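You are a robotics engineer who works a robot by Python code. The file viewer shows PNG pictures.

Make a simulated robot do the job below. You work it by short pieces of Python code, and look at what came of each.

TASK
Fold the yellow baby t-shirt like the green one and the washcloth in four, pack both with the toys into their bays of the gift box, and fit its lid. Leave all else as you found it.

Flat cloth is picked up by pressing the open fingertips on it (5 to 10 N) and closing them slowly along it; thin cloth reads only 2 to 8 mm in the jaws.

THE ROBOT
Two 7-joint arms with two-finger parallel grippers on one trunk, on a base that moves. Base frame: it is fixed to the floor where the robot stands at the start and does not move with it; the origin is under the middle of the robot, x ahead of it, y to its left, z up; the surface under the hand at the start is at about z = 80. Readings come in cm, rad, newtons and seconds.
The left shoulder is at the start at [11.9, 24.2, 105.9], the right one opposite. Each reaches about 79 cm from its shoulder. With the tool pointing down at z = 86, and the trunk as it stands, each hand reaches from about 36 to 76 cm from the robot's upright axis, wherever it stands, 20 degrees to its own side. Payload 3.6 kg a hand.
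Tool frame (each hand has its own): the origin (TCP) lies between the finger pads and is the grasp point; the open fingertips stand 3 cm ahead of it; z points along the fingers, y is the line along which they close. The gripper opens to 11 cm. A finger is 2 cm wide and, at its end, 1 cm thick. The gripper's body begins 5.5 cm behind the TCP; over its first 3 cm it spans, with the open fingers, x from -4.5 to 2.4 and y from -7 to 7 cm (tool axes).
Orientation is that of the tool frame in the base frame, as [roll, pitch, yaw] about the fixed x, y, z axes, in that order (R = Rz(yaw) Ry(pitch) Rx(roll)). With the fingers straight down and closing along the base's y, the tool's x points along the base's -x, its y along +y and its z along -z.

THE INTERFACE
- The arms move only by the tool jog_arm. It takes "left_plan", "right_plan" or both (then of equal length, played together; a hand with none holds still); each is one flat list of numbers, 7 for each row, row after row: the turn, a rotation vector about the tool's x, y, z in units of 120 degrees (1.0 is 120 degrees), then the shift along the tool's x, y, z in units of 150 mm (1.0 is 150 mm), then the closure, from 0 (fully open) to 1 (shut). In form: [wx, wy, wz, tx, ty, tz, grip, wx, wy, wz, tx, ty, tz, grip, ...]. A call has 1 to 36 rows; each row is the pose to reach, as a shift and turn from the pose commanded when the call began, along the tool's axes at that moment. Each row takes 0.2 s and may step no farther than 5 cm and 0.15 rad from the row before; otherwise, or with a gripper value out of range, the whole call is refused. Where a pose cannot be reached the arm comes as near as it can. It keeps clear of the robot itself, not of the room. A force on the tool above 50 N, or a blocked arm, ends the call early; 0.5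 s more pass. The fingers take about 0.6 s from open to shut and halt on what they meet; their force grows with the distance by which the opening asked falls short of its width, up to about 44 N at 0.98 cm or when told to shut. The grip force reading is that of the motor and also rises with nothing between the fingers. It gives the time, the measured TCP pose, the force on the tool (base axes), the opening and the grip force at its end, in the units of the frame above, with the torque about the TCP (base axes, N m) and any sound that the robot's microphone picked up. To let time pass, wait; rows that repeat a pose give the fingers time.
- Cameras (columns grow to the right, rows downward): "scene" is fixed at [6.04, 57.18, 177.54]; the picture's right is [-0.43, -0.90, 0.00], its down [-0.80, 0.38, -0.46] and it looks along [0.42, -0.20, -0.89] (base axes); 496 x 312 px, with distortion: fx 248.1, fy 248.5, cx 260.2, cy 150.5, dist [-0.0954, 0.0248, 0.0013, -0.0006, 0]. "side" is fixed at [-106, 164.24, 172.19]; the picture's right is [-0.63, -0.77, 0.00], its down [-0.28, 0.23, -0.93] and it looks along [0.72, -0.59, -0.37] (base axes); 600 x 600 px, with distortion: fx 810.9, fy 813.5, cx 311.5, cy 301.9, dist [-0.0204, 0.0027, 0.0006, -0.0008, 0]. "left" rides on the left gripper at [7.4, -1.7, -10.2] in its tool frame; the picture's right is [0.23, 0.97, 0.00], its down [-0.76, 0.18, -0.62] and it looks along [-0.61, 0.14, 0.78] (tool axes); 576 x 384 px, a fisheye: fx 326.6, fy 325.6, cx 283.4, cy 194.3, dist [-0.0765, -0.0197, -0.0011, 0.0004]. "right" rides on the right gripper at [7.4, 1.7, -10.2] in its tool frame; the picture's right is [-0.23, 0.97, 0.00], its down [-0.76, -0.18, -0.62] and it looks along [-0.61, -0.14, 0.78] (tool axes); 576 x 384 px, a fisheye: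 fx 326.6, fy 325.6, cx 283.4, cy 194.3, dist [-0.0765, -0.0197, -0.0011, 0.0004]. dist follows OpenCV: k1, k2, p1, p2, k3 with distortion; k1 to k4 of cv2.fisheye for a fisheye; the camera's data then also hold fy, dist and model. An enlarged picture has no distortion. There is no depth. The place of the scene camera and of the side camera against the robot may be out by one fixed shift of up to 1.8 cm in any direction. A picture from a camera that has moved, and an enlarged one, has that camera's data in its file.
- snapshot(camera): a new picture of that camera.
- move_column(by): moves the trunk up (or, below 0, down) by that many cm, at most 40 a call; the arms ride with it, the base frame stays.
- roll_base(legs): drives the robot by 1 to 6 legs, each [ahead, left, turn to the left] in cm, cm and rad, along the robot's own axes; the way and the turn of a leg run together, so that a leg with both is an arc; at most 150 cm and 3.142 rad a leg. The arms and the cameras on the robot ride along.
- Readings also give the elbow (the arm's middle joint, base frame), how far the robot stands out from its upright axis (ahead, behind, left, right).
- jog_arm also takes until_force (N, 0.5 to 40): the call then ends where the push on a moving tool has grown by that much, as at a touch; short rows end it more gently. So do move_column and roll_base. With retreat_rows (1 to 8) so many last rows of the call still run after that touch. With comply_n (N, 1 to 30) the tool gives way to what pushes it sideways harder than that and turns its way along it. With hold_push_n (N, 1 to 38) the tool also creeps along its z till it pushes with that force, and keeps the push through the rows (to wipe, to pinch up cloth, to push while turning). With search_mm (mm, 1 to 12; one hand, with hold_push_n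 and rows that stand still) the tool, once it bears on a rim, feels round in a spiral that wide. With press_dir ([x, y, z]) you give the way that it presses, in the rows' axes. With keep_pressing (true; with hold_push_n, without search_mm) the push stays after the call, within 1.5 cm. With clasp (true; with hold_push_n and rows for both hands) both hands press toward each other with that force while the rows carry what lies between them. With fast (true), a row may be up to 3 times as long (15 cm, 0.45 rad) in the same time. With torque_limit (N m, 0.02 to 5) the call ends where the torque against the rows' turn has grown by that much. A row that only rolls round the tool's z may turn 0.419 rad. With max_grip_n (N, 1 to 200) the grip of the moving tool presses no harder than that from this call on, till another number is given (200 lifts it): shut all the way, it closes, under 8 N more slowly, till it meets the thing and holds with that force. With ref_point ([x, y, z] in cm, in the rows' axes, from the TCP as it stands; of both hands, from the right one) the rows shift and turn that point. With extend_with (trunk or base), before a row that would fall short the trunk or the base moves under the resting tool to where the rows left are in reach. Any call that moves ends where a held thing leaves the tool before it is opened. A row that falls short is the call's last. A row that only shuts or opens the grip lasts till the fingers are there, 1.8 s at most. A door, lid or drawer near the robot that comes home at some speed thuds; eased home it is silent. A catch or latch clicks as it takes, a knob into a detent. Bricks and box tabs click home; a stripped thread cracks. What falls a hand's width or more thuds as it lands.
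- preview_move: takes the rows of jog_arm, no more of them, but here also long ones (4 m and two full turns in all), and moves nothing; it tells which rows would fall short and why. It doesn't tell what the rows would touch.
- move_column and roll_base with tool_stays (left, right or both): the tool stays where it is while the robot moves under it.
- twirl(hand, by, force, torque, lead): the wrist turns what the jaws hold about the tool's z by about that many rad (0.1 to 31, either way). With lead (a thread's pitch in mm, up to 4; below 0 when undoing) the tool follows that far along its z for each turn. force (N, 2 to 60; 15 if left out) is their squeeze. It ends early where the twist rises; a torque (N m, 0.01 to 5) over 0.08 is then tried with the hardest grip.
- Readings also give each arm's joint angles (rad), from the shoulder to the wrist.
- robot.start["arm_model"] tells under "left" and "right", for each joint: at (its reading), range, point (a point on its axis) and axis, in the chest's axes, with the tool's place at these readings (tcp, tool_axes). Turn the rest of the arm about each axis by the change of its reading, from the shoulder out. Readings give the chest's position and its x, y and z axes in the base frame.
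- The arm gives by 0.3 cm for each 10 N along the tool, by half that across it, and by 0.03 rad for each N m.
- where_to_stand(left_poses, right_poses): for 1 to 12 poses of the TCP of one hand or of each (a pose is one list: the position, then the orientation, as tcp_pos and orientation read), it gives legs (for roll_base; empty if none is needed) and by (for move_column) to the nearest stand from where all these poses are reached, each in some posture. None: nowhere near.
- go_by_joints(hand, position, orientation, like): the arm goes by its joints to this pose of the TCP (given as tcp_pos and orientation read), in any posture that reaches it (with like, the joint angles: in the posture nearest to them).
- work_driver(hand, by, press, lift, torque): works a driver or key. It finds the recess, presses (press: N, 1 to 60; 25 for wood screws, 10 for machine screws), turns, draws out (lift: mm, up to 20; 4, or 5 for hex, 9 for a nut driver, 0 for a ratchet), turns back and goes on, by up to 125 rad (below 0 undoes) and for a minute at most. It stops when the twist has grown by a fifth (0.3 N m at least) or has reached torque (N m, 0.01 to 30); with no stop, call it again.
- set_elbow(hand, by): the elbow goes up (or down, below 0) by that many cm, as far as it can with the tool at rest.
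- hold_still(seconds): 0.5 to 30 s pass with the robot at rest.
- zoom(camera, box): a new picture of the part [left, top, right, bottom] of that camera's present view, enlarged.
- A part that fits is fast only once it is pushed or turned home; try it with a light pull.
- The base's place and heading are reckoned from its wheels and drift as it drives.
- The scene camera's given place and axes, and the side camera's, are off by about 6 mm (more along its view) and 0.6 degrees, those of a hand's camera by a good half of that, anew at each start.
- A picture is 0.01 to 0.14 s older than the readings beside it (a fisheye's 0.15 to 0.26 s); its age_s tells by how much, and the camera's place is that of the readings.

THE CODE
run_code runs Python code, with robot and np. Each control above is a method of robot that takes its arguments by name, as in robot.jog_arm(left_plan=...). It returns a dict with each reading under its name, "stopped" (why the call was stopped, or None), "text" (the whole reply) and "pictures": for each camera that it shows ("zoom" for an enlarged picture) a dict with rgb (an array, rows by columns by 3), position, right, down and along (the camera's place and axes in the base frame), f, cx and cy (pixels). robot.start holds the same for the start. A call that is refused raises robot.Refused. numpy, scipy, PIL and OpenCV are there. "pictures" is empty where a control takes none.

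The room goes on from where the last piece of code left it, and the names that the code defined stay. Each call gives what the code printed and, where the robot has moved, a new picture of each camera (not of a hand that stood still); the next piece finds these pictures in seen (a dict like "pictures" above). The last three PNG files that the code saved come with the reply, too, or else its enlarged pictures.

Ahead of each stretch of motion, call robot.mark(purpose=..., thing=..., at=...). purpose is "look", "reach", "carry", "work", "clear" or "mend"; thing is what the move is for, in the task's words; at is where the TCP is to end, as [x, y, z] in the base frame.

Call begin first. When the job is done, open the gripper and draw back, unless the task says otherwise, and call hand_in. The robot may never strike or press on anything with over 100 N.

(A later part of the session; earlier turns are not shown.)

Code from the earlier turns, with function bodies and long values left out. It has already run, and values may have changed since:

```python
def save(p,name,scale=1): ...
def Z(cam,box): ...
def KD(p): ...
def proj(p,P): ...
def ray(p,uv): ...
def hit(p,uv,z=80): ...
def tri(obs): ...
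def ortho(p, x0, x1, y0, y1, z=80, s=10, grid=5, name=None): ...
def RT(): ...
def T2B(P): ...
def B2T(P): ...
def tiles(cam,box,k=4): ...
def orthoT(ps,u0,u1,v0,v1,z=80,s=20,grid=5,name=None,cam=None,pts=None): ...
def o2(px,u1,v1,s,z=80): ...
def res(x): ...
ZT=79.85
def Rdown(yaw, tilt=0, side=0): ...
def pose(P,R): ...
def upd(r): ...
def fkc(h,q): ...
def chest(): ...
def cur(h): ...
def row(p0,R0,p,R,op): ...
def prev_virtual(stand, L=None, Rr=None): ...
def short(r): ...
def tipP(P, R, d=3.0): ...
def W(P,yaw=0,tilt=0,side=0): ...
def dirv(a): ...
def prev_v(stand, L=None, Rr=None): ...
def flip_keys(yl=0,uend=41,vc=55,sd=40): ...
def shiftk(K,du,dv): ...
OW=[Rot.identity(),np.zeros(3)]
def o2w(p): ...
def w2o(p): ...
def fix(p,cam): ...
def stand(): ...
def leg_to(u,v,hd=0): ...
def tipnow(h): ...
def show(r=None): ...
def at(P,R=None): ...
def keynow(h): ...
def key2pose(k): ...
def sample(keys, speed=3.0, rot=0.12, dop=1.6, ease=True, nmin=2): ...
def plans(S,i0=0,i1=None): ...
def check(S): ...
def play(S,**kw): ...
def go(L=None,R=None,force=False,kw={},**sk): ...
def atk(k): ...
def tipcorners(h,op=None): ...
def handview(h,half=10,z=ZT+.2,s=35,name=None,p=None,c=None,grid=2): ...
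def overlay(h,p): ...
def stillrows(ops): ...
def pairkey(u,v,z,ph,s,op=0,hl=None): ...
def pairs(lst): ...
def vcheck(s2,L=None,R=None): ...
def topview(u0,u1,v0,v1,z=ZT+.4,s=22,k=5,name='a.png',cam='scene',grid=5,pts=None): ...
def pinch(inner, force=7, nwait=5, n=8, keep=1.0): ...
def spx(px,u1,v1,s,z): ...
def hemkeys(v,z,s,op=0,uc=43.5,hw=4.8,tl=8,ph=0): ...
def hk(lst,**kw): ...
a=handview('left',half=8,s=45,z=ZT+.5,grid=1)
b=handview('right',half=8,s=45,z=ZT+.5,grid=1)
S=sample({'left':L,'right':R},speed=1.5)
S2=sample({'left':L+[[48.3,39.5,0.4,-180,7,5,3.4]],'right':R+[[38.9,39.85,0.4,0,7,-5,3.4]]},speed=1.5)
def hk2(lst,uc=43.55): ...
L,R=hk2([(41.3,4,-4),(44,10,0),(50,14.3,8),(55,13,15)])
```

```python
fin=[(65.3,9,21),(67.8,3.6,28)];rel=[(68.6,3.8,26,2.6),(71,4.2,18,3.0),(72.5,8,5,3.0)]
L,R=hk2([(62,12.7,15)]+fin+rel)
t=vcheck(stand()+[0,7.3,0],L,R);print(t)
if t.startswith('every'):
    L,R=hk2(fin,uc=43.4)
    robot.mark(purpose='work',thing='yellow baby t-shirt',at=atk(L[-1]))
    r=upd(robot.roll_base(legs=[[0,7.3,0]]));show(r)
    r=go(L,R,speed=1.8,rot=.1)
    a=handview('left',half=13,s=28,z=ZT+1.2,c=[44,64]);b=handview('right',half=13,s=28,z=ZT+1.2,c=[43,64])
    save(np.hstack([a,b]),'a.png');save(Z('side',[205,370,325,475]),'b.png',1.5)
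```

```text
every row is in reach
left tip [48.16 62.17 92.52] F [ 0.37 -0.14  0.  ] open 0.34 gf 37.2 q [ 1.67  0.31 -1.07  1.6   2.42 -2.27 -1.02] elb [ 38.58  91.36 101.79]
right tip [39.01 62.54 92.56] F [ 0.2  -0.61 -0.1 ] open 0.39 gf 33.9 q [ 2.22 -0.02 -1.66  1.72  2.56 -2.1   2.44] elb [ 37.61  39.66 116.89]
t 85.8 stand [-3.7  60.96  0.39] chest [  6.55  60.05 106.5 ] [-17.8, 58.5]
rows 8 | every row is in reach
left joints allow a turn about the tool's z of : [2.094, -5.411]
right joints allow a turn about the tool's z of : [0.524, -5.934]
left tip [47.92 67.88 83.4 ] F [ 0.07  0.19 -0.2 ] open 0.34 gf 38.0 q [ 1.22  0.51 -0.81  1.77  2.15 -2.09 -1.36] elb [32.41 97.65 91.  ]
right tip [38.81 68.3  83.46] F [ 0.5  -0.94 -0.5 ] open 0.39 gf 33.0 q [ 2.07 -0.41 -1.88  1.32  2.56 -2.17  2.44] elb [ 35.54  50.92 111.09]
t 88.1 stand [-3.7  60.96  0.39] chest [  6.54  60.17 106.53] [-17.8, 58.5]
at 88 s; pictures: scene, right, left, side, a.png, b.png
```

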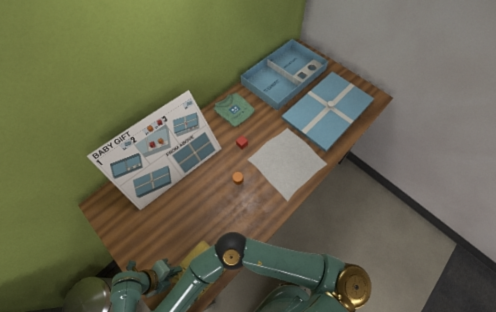

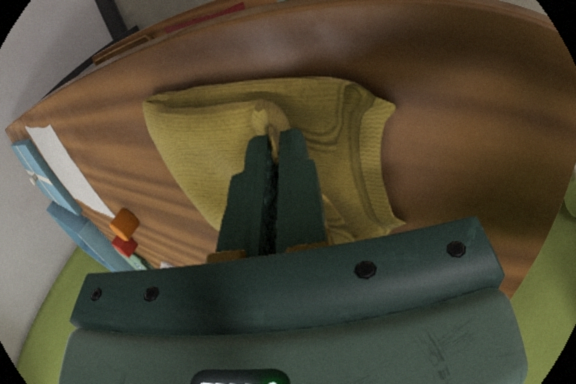

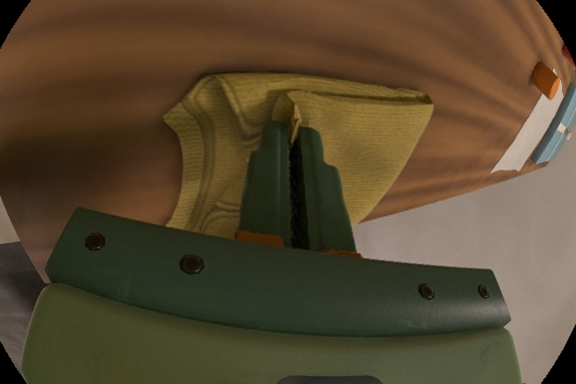

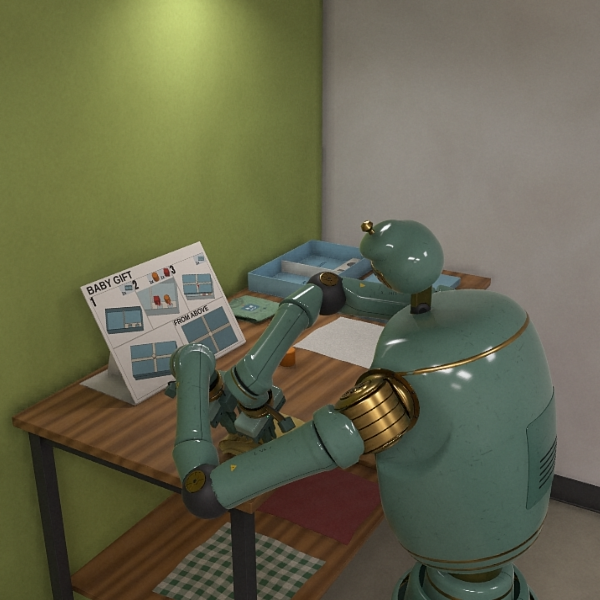

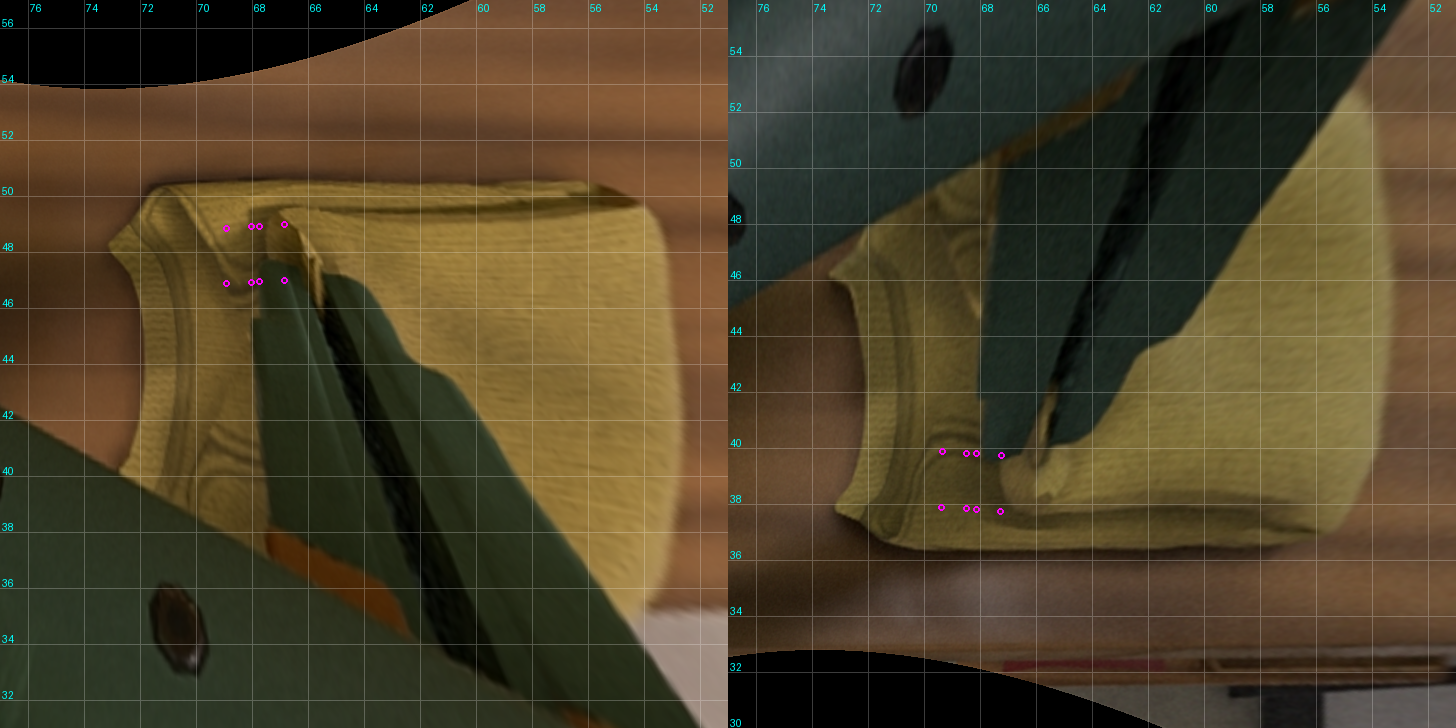

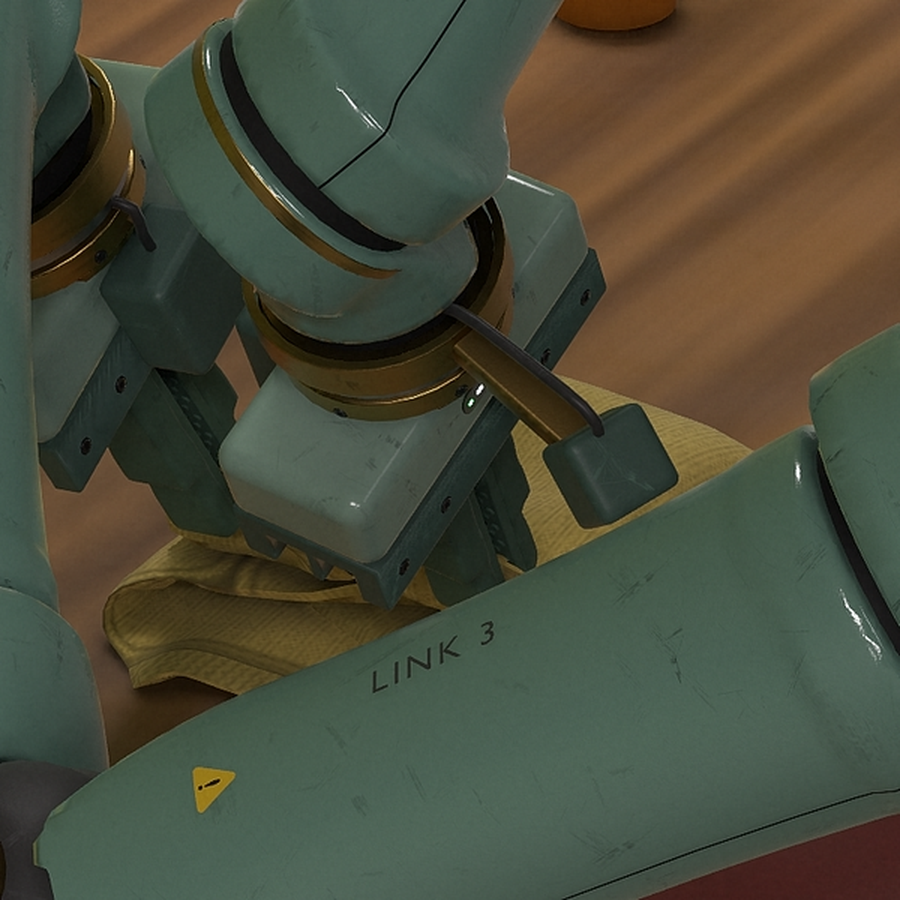

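```python
rel=[(68.1,3.3,26,0),(69.0,3.4,22,2.4),(72.3,3.3,8,2.6),(73.5,6,2,2.6),(71,11,0,3.0)]
L,R=hk2(rel,uc=43.4)
L+=[[54,74,15,-140,0,0,4]];R+=[[42,55,15,30,0,0,4]]
robot.mark(purpose='clear',thing='yellow baby t-shirt',at=atk(L[-1]))
r=go(L,R,speed=2.5,dop=1.0)
topview(33,58,46,80,z=ZT+1,s=34);save(Z('side',[205,385,315,475]),'b.png',1.5)
```

```text
rows 17 | every row is in reach
left joints allow a turn about the tool's z of : [2.793, -4.363]
right joints allow a turn about the tool's z of : [2.094, -5.236]
left tip [54.08 74.14 94.8 ] F [0.16 0.15 0.  ] open 3.95 gf 0.0 q [ 1.96  0.49 -1.38  1.49  2.48 -2.28 -0.59] elb [ 36.99  96.55 109.71]
right tip [42.03 54.98 94.77] F [-0.13 -0.06  0.1 ] open 4.0 gf 0.0 q [ 2.    0.39 -1.39  1.89  2.55 -2.18  1.77] elb [ 37.98  26.9  111.01]
t 92.0 stand [-3.7  60.96  0.39] chest [  6.57  60.15 106.5 ] [-17.8, 58.5]
at 92 s; pictures: scene, right, left, side, a.png, b.png
```

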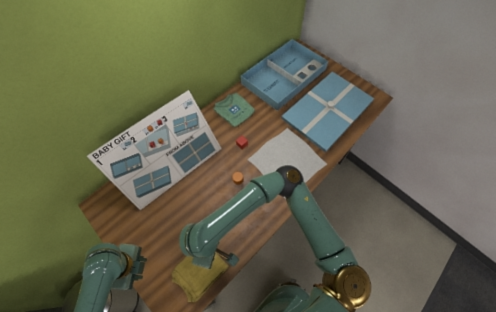

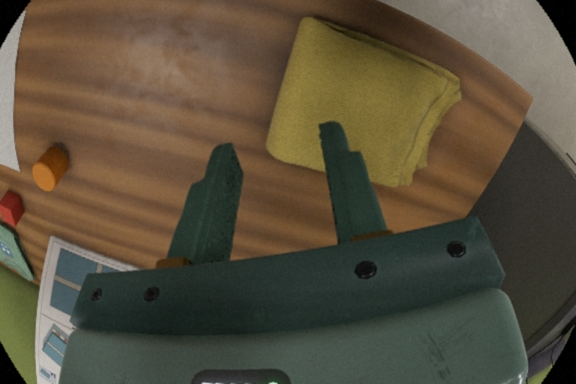

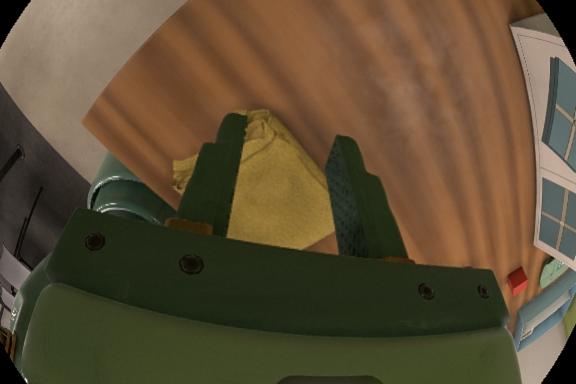

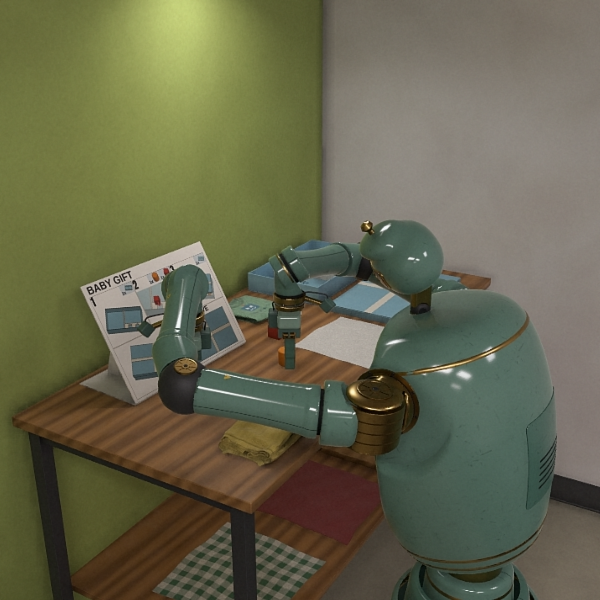

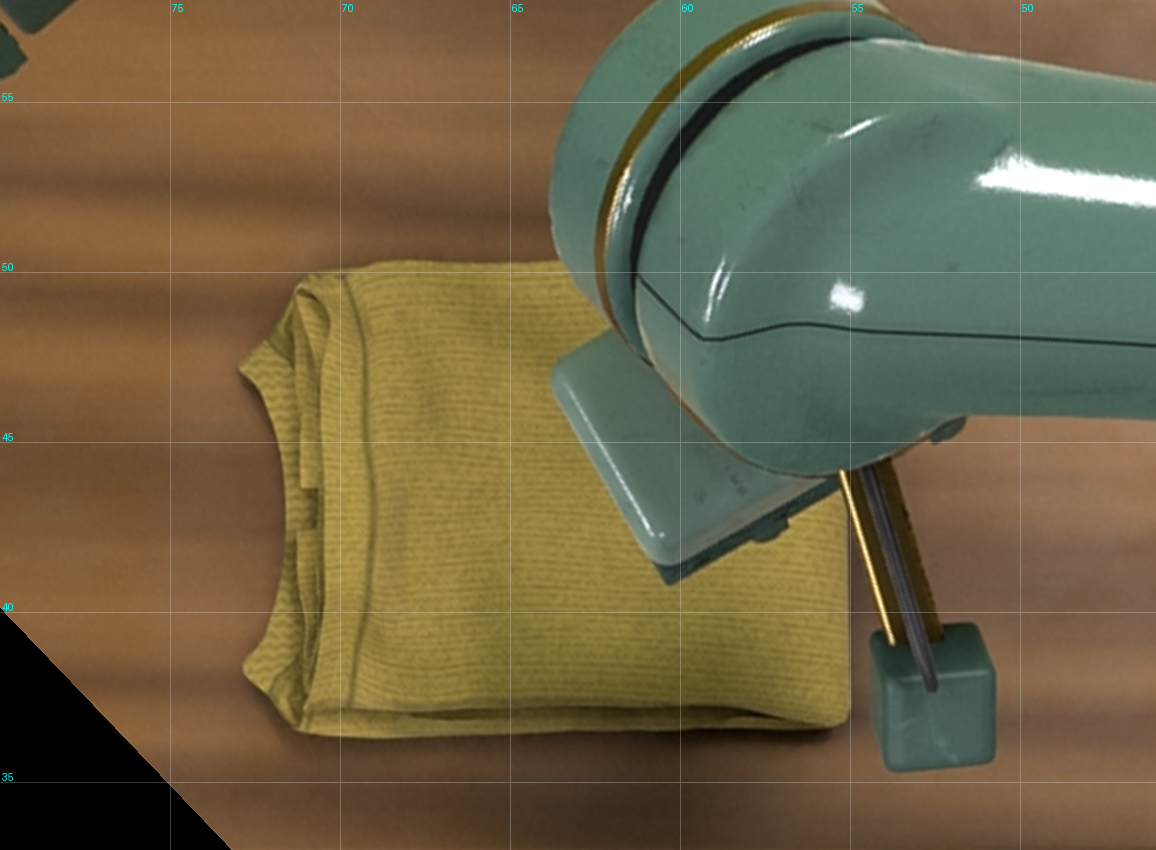

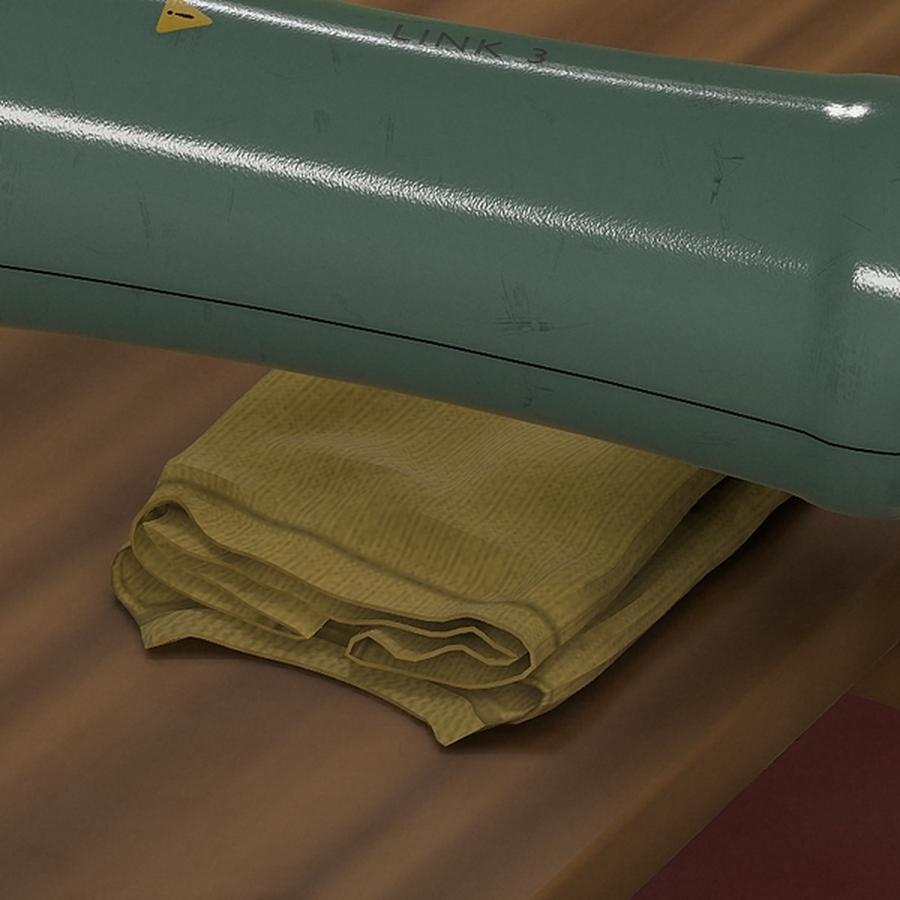

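```python
robot.mark(purpose='reach',thing='washcloth',at=at([60,18,ZT+3]))
r=upd(robot.roll_base(legs=[leg_to(-3.0,10,0)]));show(r)
topview(32,78,-10,78,z=ZT+.25,s=17)
a=handview('left',half=18,s=20,z=ZT+.25,c=[53,14]);b=handview('right',half=18,s=20,z=ZT+.25,c=[48,6])
save(np.hstack([a,b]),'b.png')
```

```text
left tip [55.06 22.34 94.83] F [ 0.09 -0.04  0.1 ] open 3.95 gf 0.1 q [ 1.96  0.49 -1.38  1.49  2.48 -2.28 -0.6 ] elb [ 38.18  44.89 109.69]
right tip [42.94  3.33 94.83] F [ 0.12 -0.26  0.3 ] open 4.0 gf 0.0 q [ 2.    0.39 -1.39  1.89  2.55 -2.18  1.77] elb [ 38.63 -24.79 110.99]
t 95.1 stand [-2.77  8.9  -0.18] chest [  7.46   8.8  106.52] [-17.8, 58.5]
at 95 s; pictures: scene, right, left, side, a.png, b.png
```

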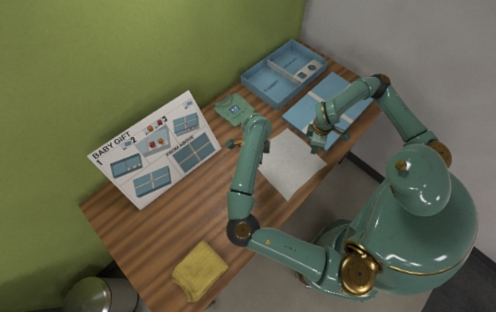

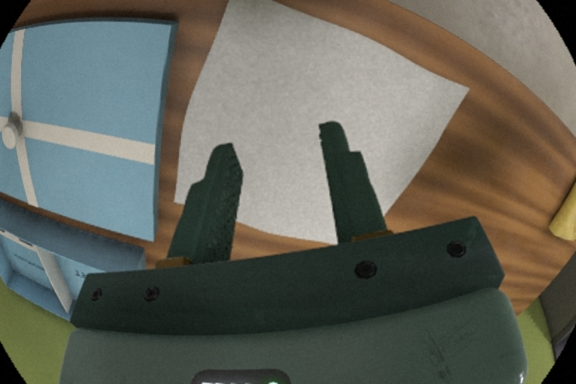

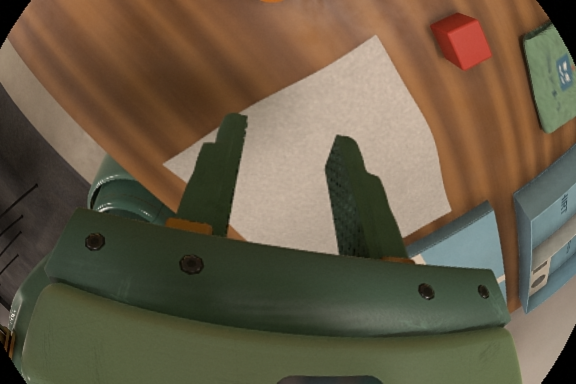

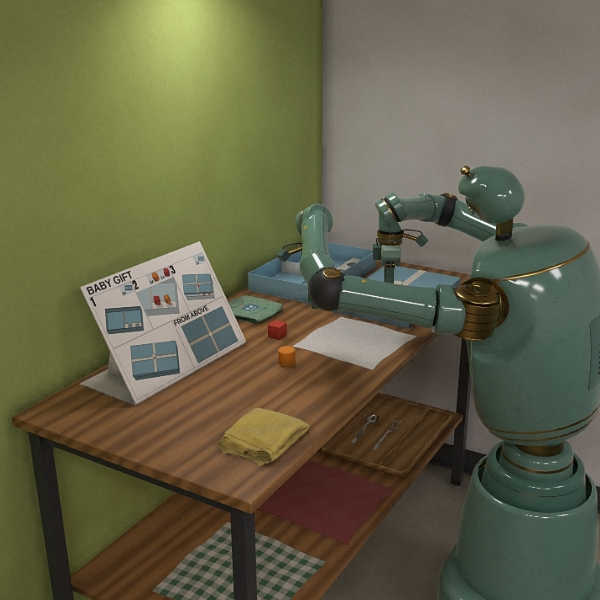

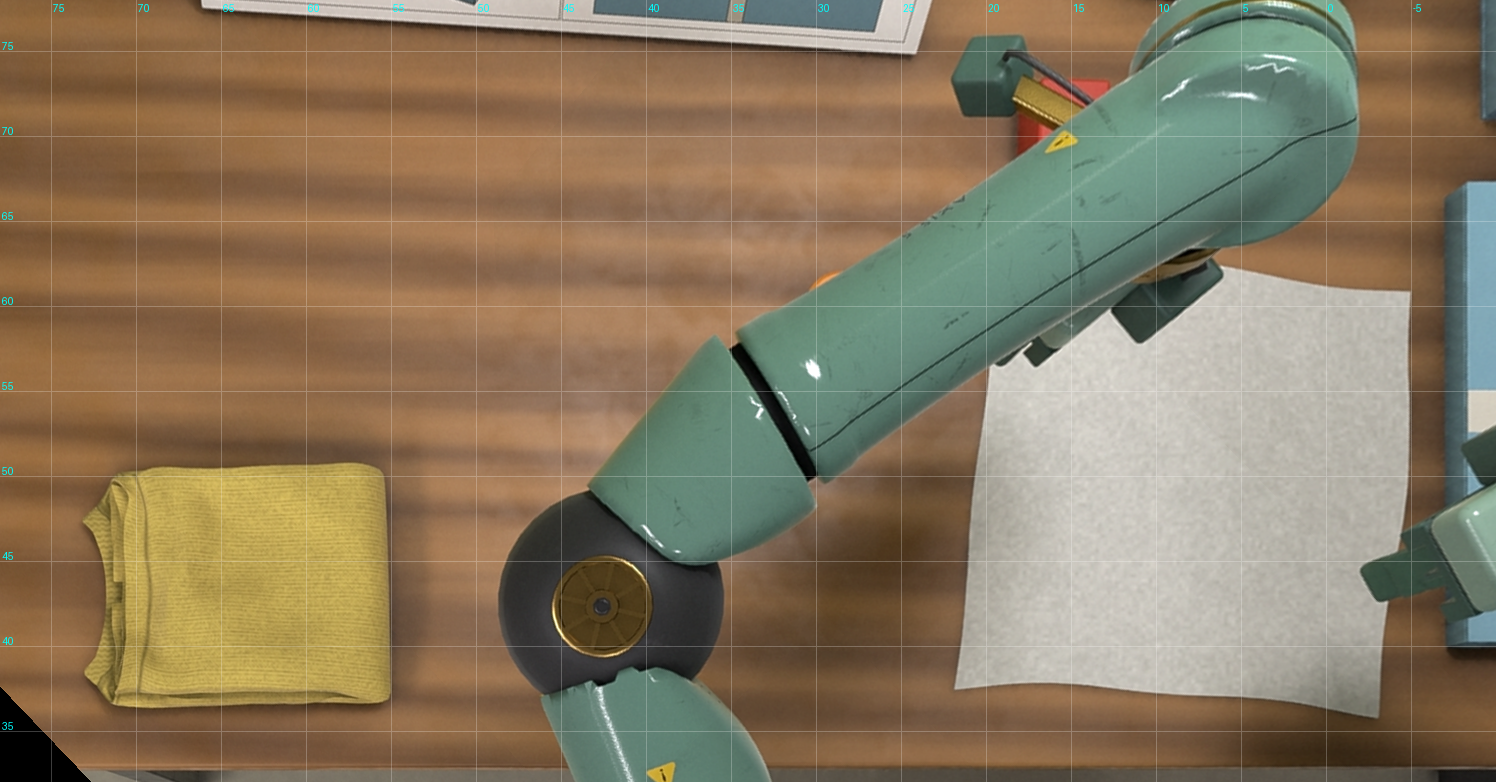

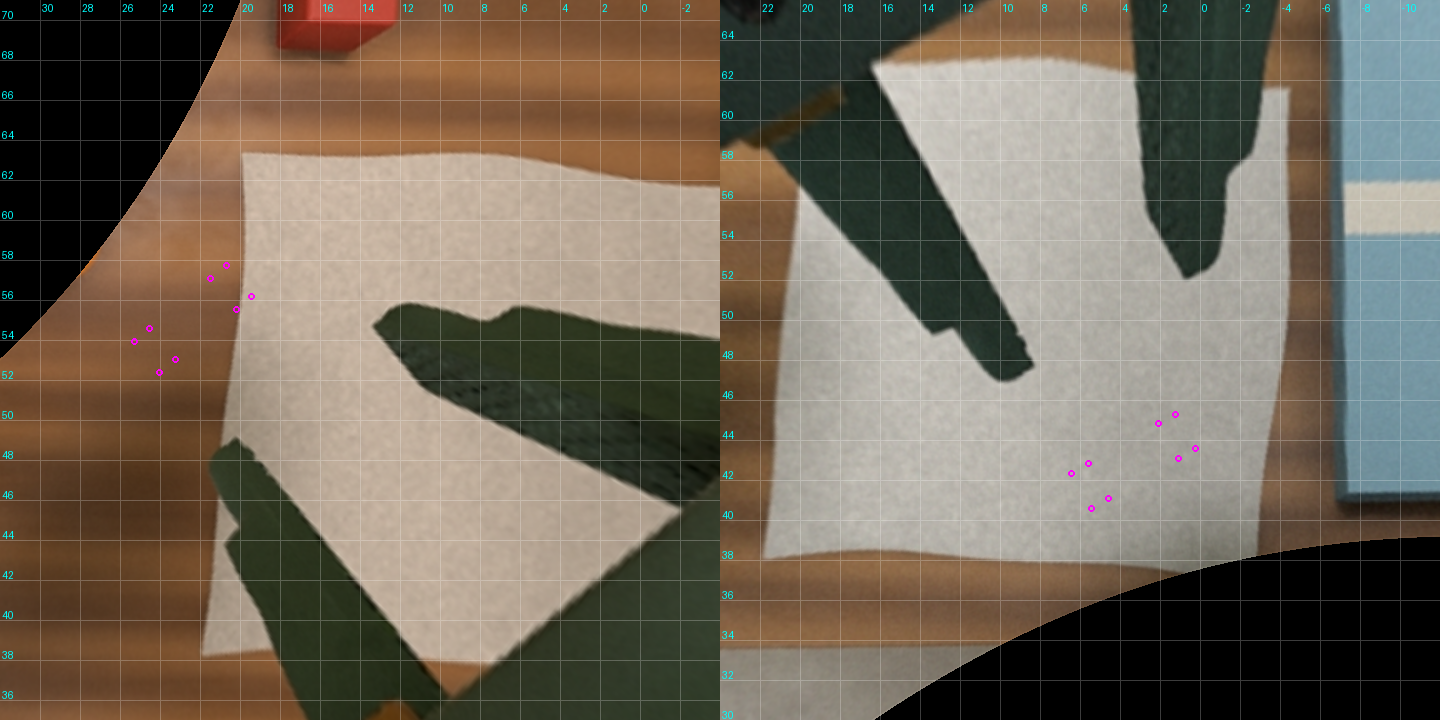

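```python
OW[1]=T2B([-0.73,-0.2,0])
L=[[60.5,18.8,8,-98,0,2,2.9],[61.25,18.2,2.2,-93.7,0,2,2.9]];R=[[57,-2.5,9,76,0,-2,2.9],[59.7,-3.3,2.2,86.3,0,-2,2.9]]
robot.mark(purpose='reach',thing='washcloth',at=atk(L[-1]))
r=go(L,R,speed=3.5,rot=.14)
a=handview('left',half=7,s=50,z=ZT+.2,grid=1);b=handview('right',half=7,s=50,z=ZT+.2,grid=1)
save(np.hstack([a,b]),'a.png')
```

```text
rows 10 | every row is in reach
left joints allow a turn about the tool's z of : [2.967, -3.665]
right joints allow a turn about the tool's z of : [3.491, -3.316]
left tip [61.26 18.18 82.04] F [ 0.12 -0.26 -0.1 ] open 3.05 gf 0.0 q [ 1.8   0.23 -1.53  1.03  2.17 -1.94 -0.21] elb [ 39.72  36.86 104.4 ]
right tip [59.74 -3.32 82.03] F [ 0.25 -0.2   0.3 ] open 2.91 gf 0.2 q [ 1.52  0.24 -1.01  1.16  2.   -2.39  0.16] elb [ 38.25 -20.72  97.51]
t 97.7 stand [-3.5   8.74 -0.18] chest [  6.78   8.59 106.47] [-17.8, 58.5]
at 98 s; pictures: scene, right, left, side, a.png
```

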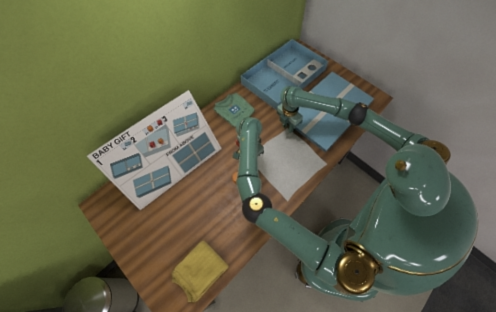

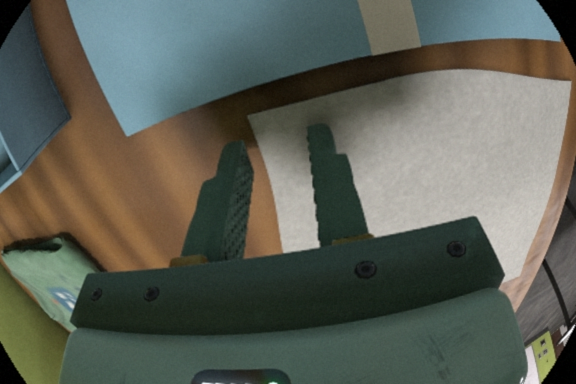

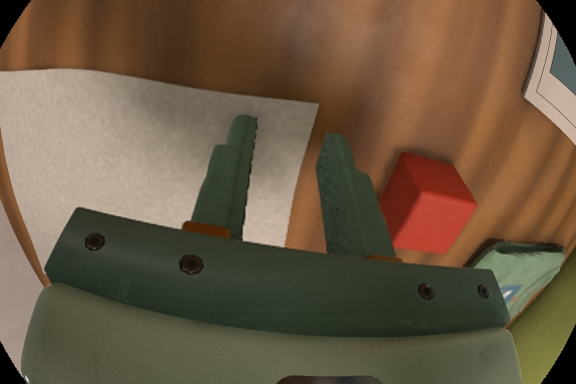

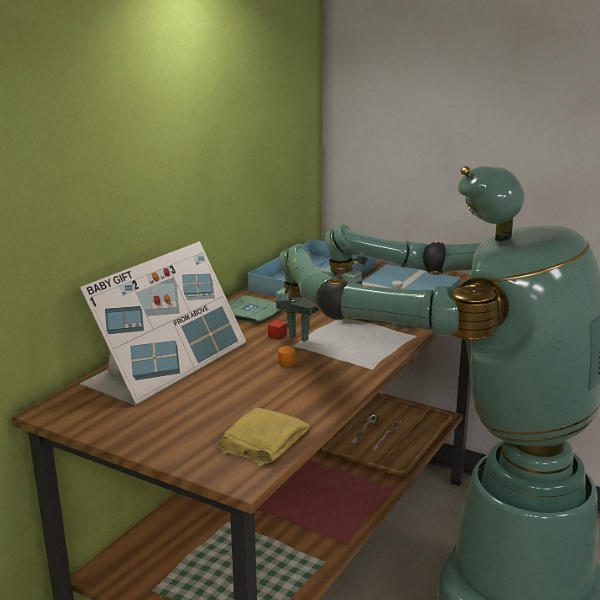

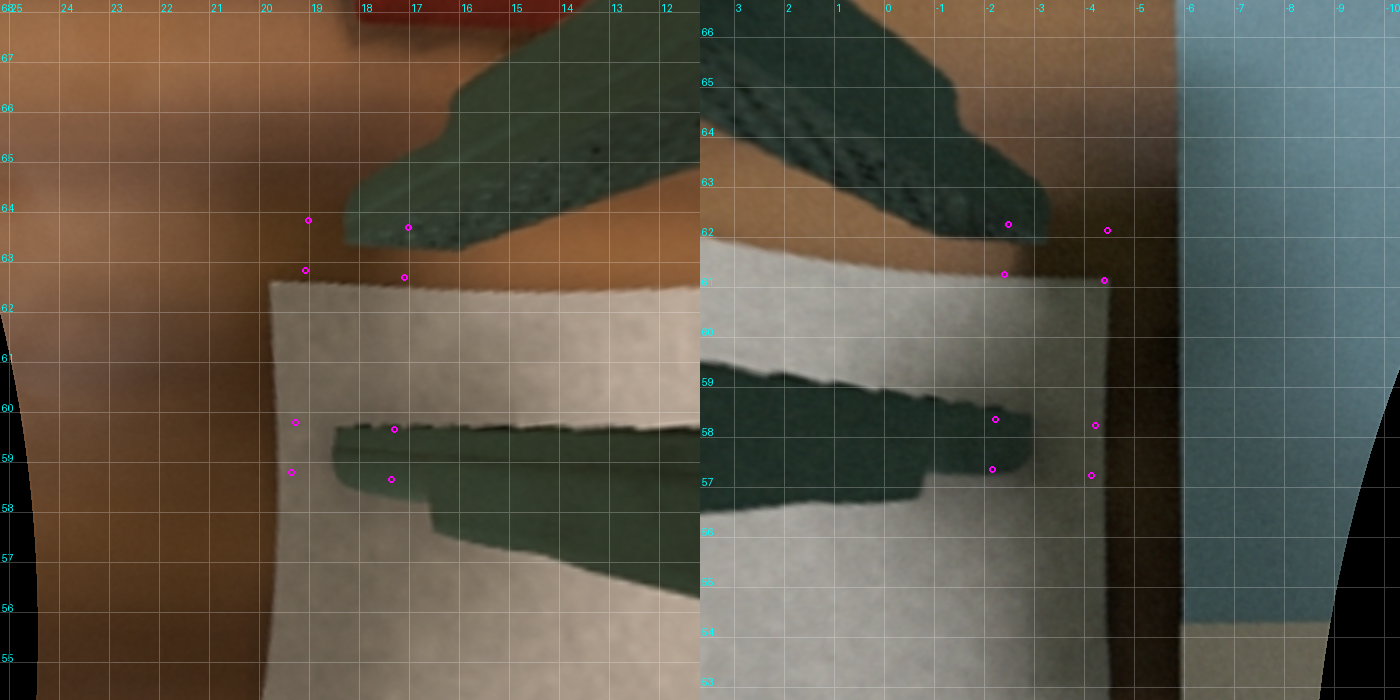

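```python
L=[[61.2,18.2,0.65,-93.7,0,2,2.9]];R=[[59.95,-2.9,0.65,86.3,0,-2,2.9]]
robot.mark(purpose='reach',thing='washcloth',at=atk(L[-1]))
r=go(L,R,speed=1.5)
dd=(-np.cos(np.radians(3.7)),np.sin(np.radians(3.7)))
r=pinch({'left':dd,'right':dd},keep=.9)
save(Z('right',[170,40,390,200]),'a.png',1.3);save(Z('left',[170,40,390,200]),'b.png',1.3)
topview(32,68,-10,28,z=ZT+.2,s=22,name='c.png');
```

```text
rows 3 | every row is in reach
left joints allow a turn about the tool's z of : [2.967, -3.665]
right joints allow a turn about the tool's z of : [3.142, -3.316]
left tip [61.22 18.14 80.48] F [ 0.19 -0.07  0.1 ] open 3.05 gf 0.0 q [ 1.77  0.23 -1.53  1.02  2.13 -1.91 -0.22] elb [ 39.69  36.8  103.49]
right tip [59.91 -2.91 80.5 ] F [ 0.08 -0.35  0.1 ] open 2.91 gf 0.1 q [ 1.5   0.22 -1.    1.14  1.94 -2.35  0.12] elb [ 38.   -20.22  96.59]
t 98.7 stand [-3.49  8.74 -0.18] chest [  6.78   8.59 106.47] [-17.8, 58.5]
left joints allow a turn about the tool's z of : [2.967, -3.665]
right joints allow a turn about the tool's z of : [3.491, -3.316]
left tip [60.13 18.19 80.04] F [ 2.22 -1.48  7.6 ] open 0.22 gf 43.6 q [ 1.76  0.26 -1.54  1.1   2.12 -1.9  -0.18] elb [ 39.57  37.9  103.2 ]
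right tip [58.83 -2.72 80.22] F [1.71 0.85 6.6 ] open 0.2 gf 44.1 q [ 1.48  0.24 -1.03  1.2   1.96 -2.36  0.16] elb [ 37.76 -20.77  96.19]
t 101.7 stand [-3.49  8.74 -0.18] chest [  6.69   8.6  106.48] [-17.8, 58.5]
at 102 s; pictures: scene, right, left, side, a.png, b.png, c.png
```

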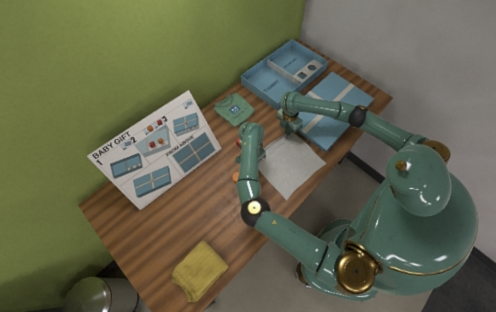

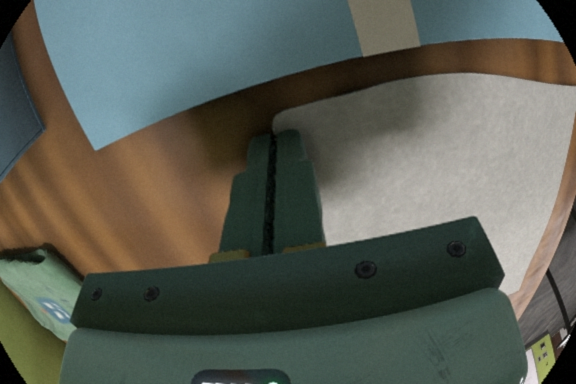

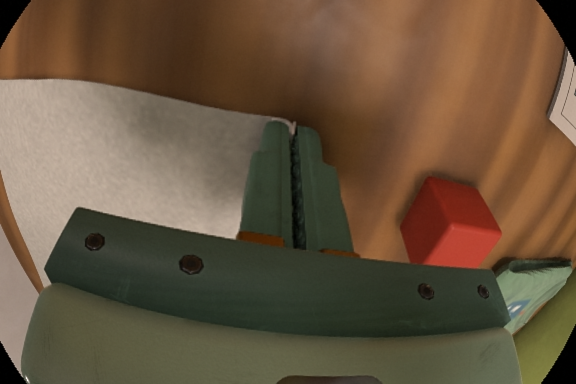

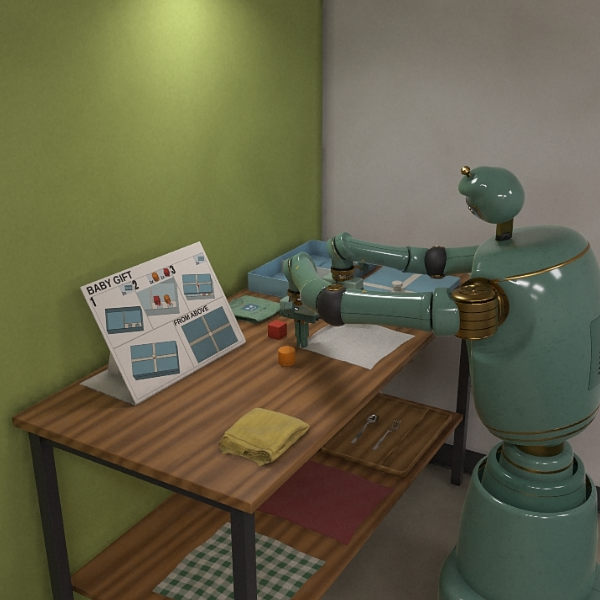

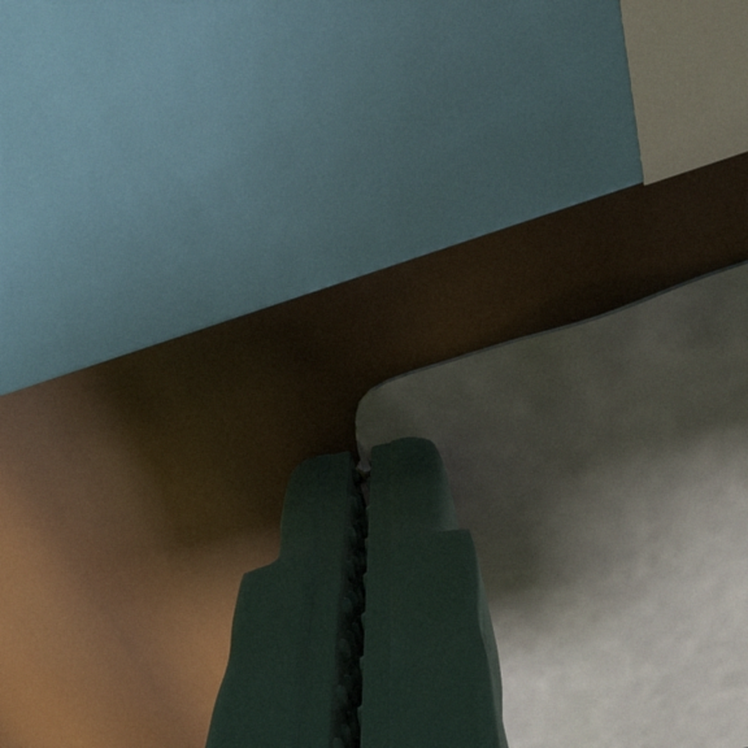

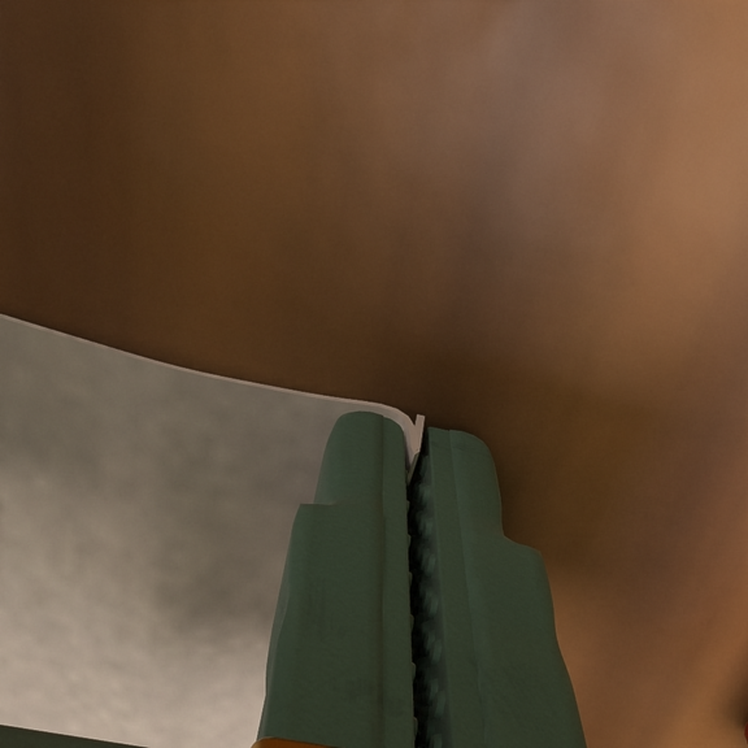

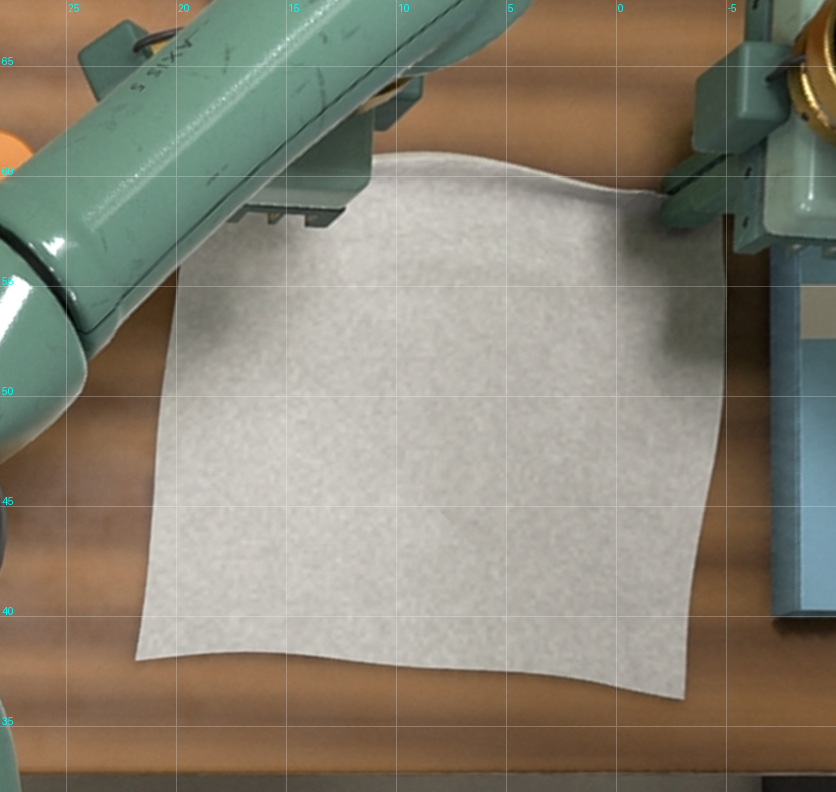

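```python
def arc(k0,k1,h,fs=(.17,.33,.5,.67,.83,1.)):
    k0=np.array(k0,float);k1=np.array(k1,float);out=[]
    for f in fs:
        k=k0+(k1-k0)*f;g=(1-np.cos(np.pi*f))/2
        k[:2]=k0[:2]+(k1[:2]-k0[:2])*g;k[2]+=h*np.sin(np.pi*f);out.append(list(k))
    return out
L=arc(keynow('left'),[40.7,20.0,1.6,-93.7,0,-30,0],7.6);R=arc(keynow('right'),[39.45,-1.0,1.7,86.3,0,30,0],7.6)
robot.mark(purpose='work',thing='washcloth',at=atk(L[-1]))
r=go(L,R,speed=2.0,rot=.1)
a=handview('left',half=10,s=36,z=ZT+.2,c=[44,16],grid=1);b=handview('right',half=10,s=36,z=ZT+.2,c=[43,2],grid=1)
save(np.hstack([a,b]),'a.png');topview(32,58,-10,28,z=ZT+.2,s=26,name='c.png');
```

```text
rows 16 | every row is in reach
left joints allow a turn about the tool's z of : [3.84, -2.094]
right joints allow a turn about the tool's z of : [1.745, -4.363]
left tip [40.62 20.09 81.29] F [ 0.13 -0.8   1.5 ] open 0.22 gf 44.1 q [ 1.83  0.63 -1.8   2.49  1.49 -1.92  0.89] elb [ 35.64  48.66 104.91]
right tip [39.43 -1.15 81.24] F [0.33 0.3  0.4 ] open 0.2 gf 44.1 q [ 1.52  0.51 -1.52  2.46  1.74 -2.44  1.23] elb [ 35.55 -28.37  96.9 ]
t 105.9 stand [-3.5   8.74 -0.18] chest [  6.73   8.59 106.53] [-17.8, 58.5]
at 106 s; pictures: scene, right, left, side, a.png, c.png
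```

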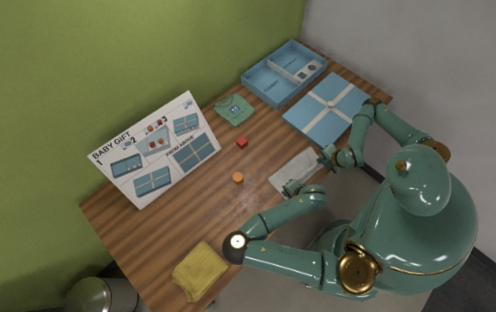

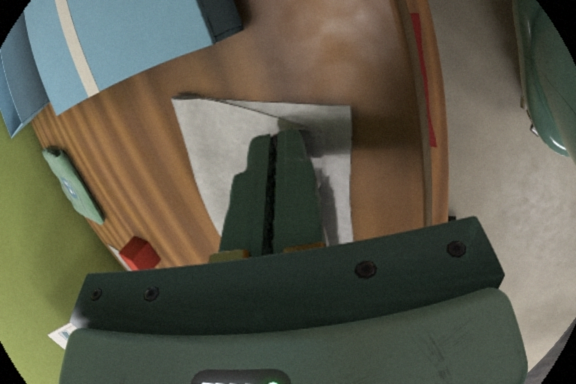

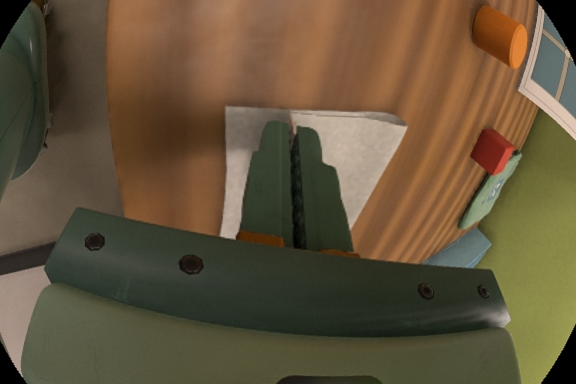

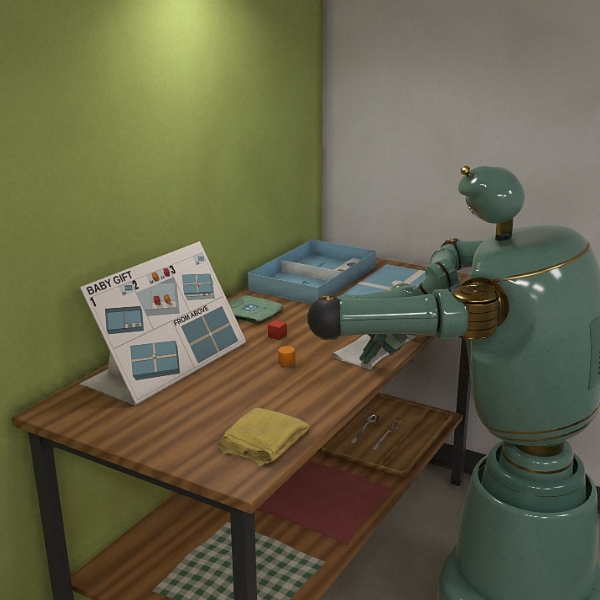

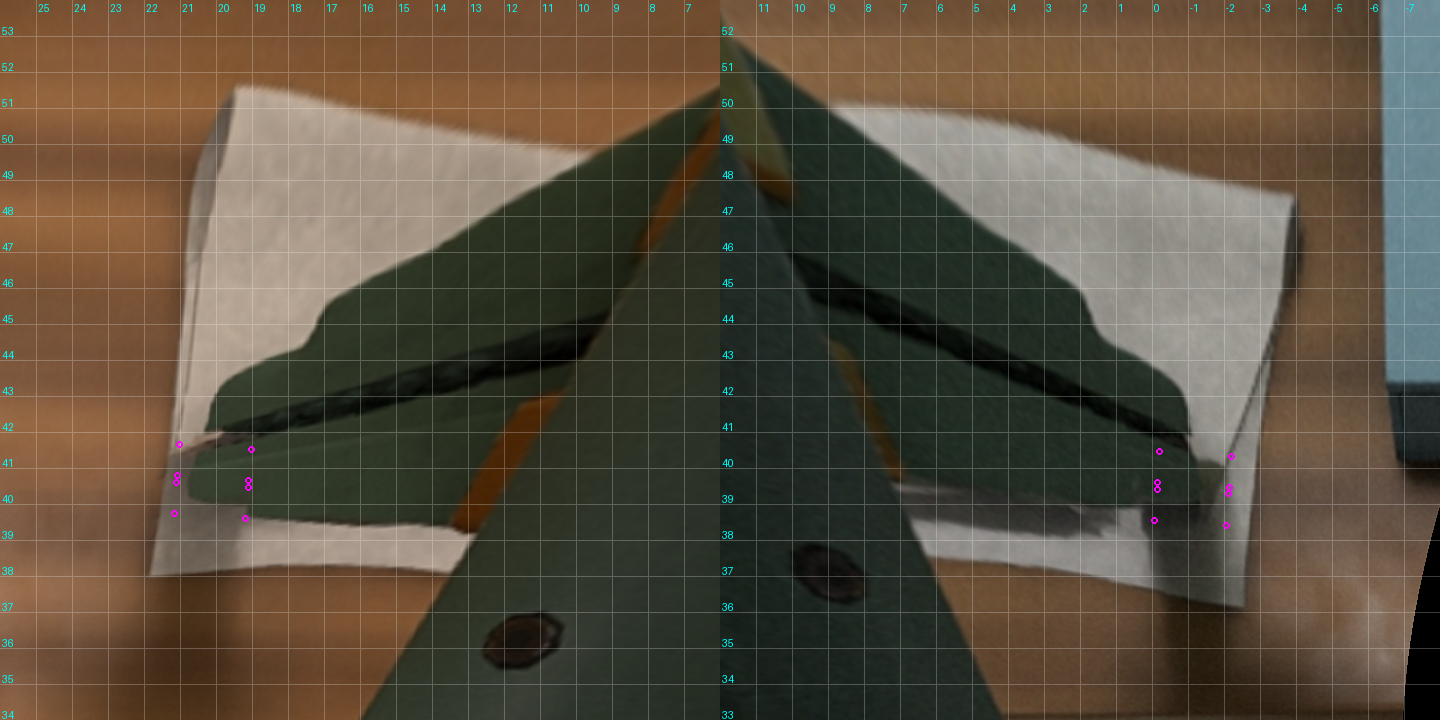

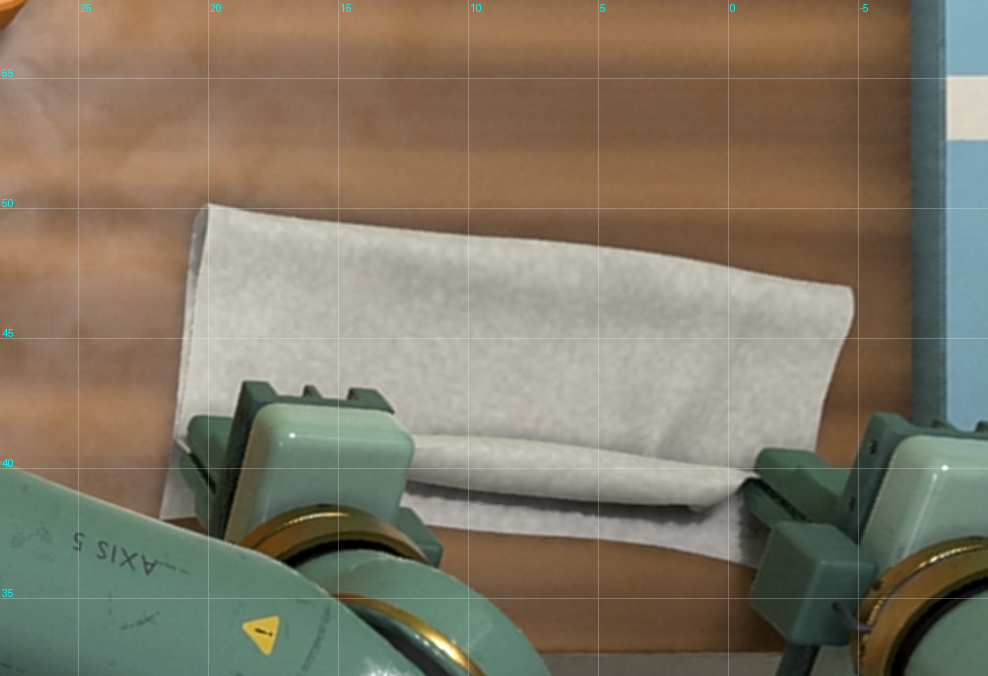

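```python
save(Z('right',[150,60,370,200]),'a.png',1.7);save(Z('left',[210,70,430,210]),'b.png',1.7);save(Z('side',[325,300,425,385]),'c.png',1.6)
```

```text
at 106 s; pictures: a.png, b.png, c.png
```

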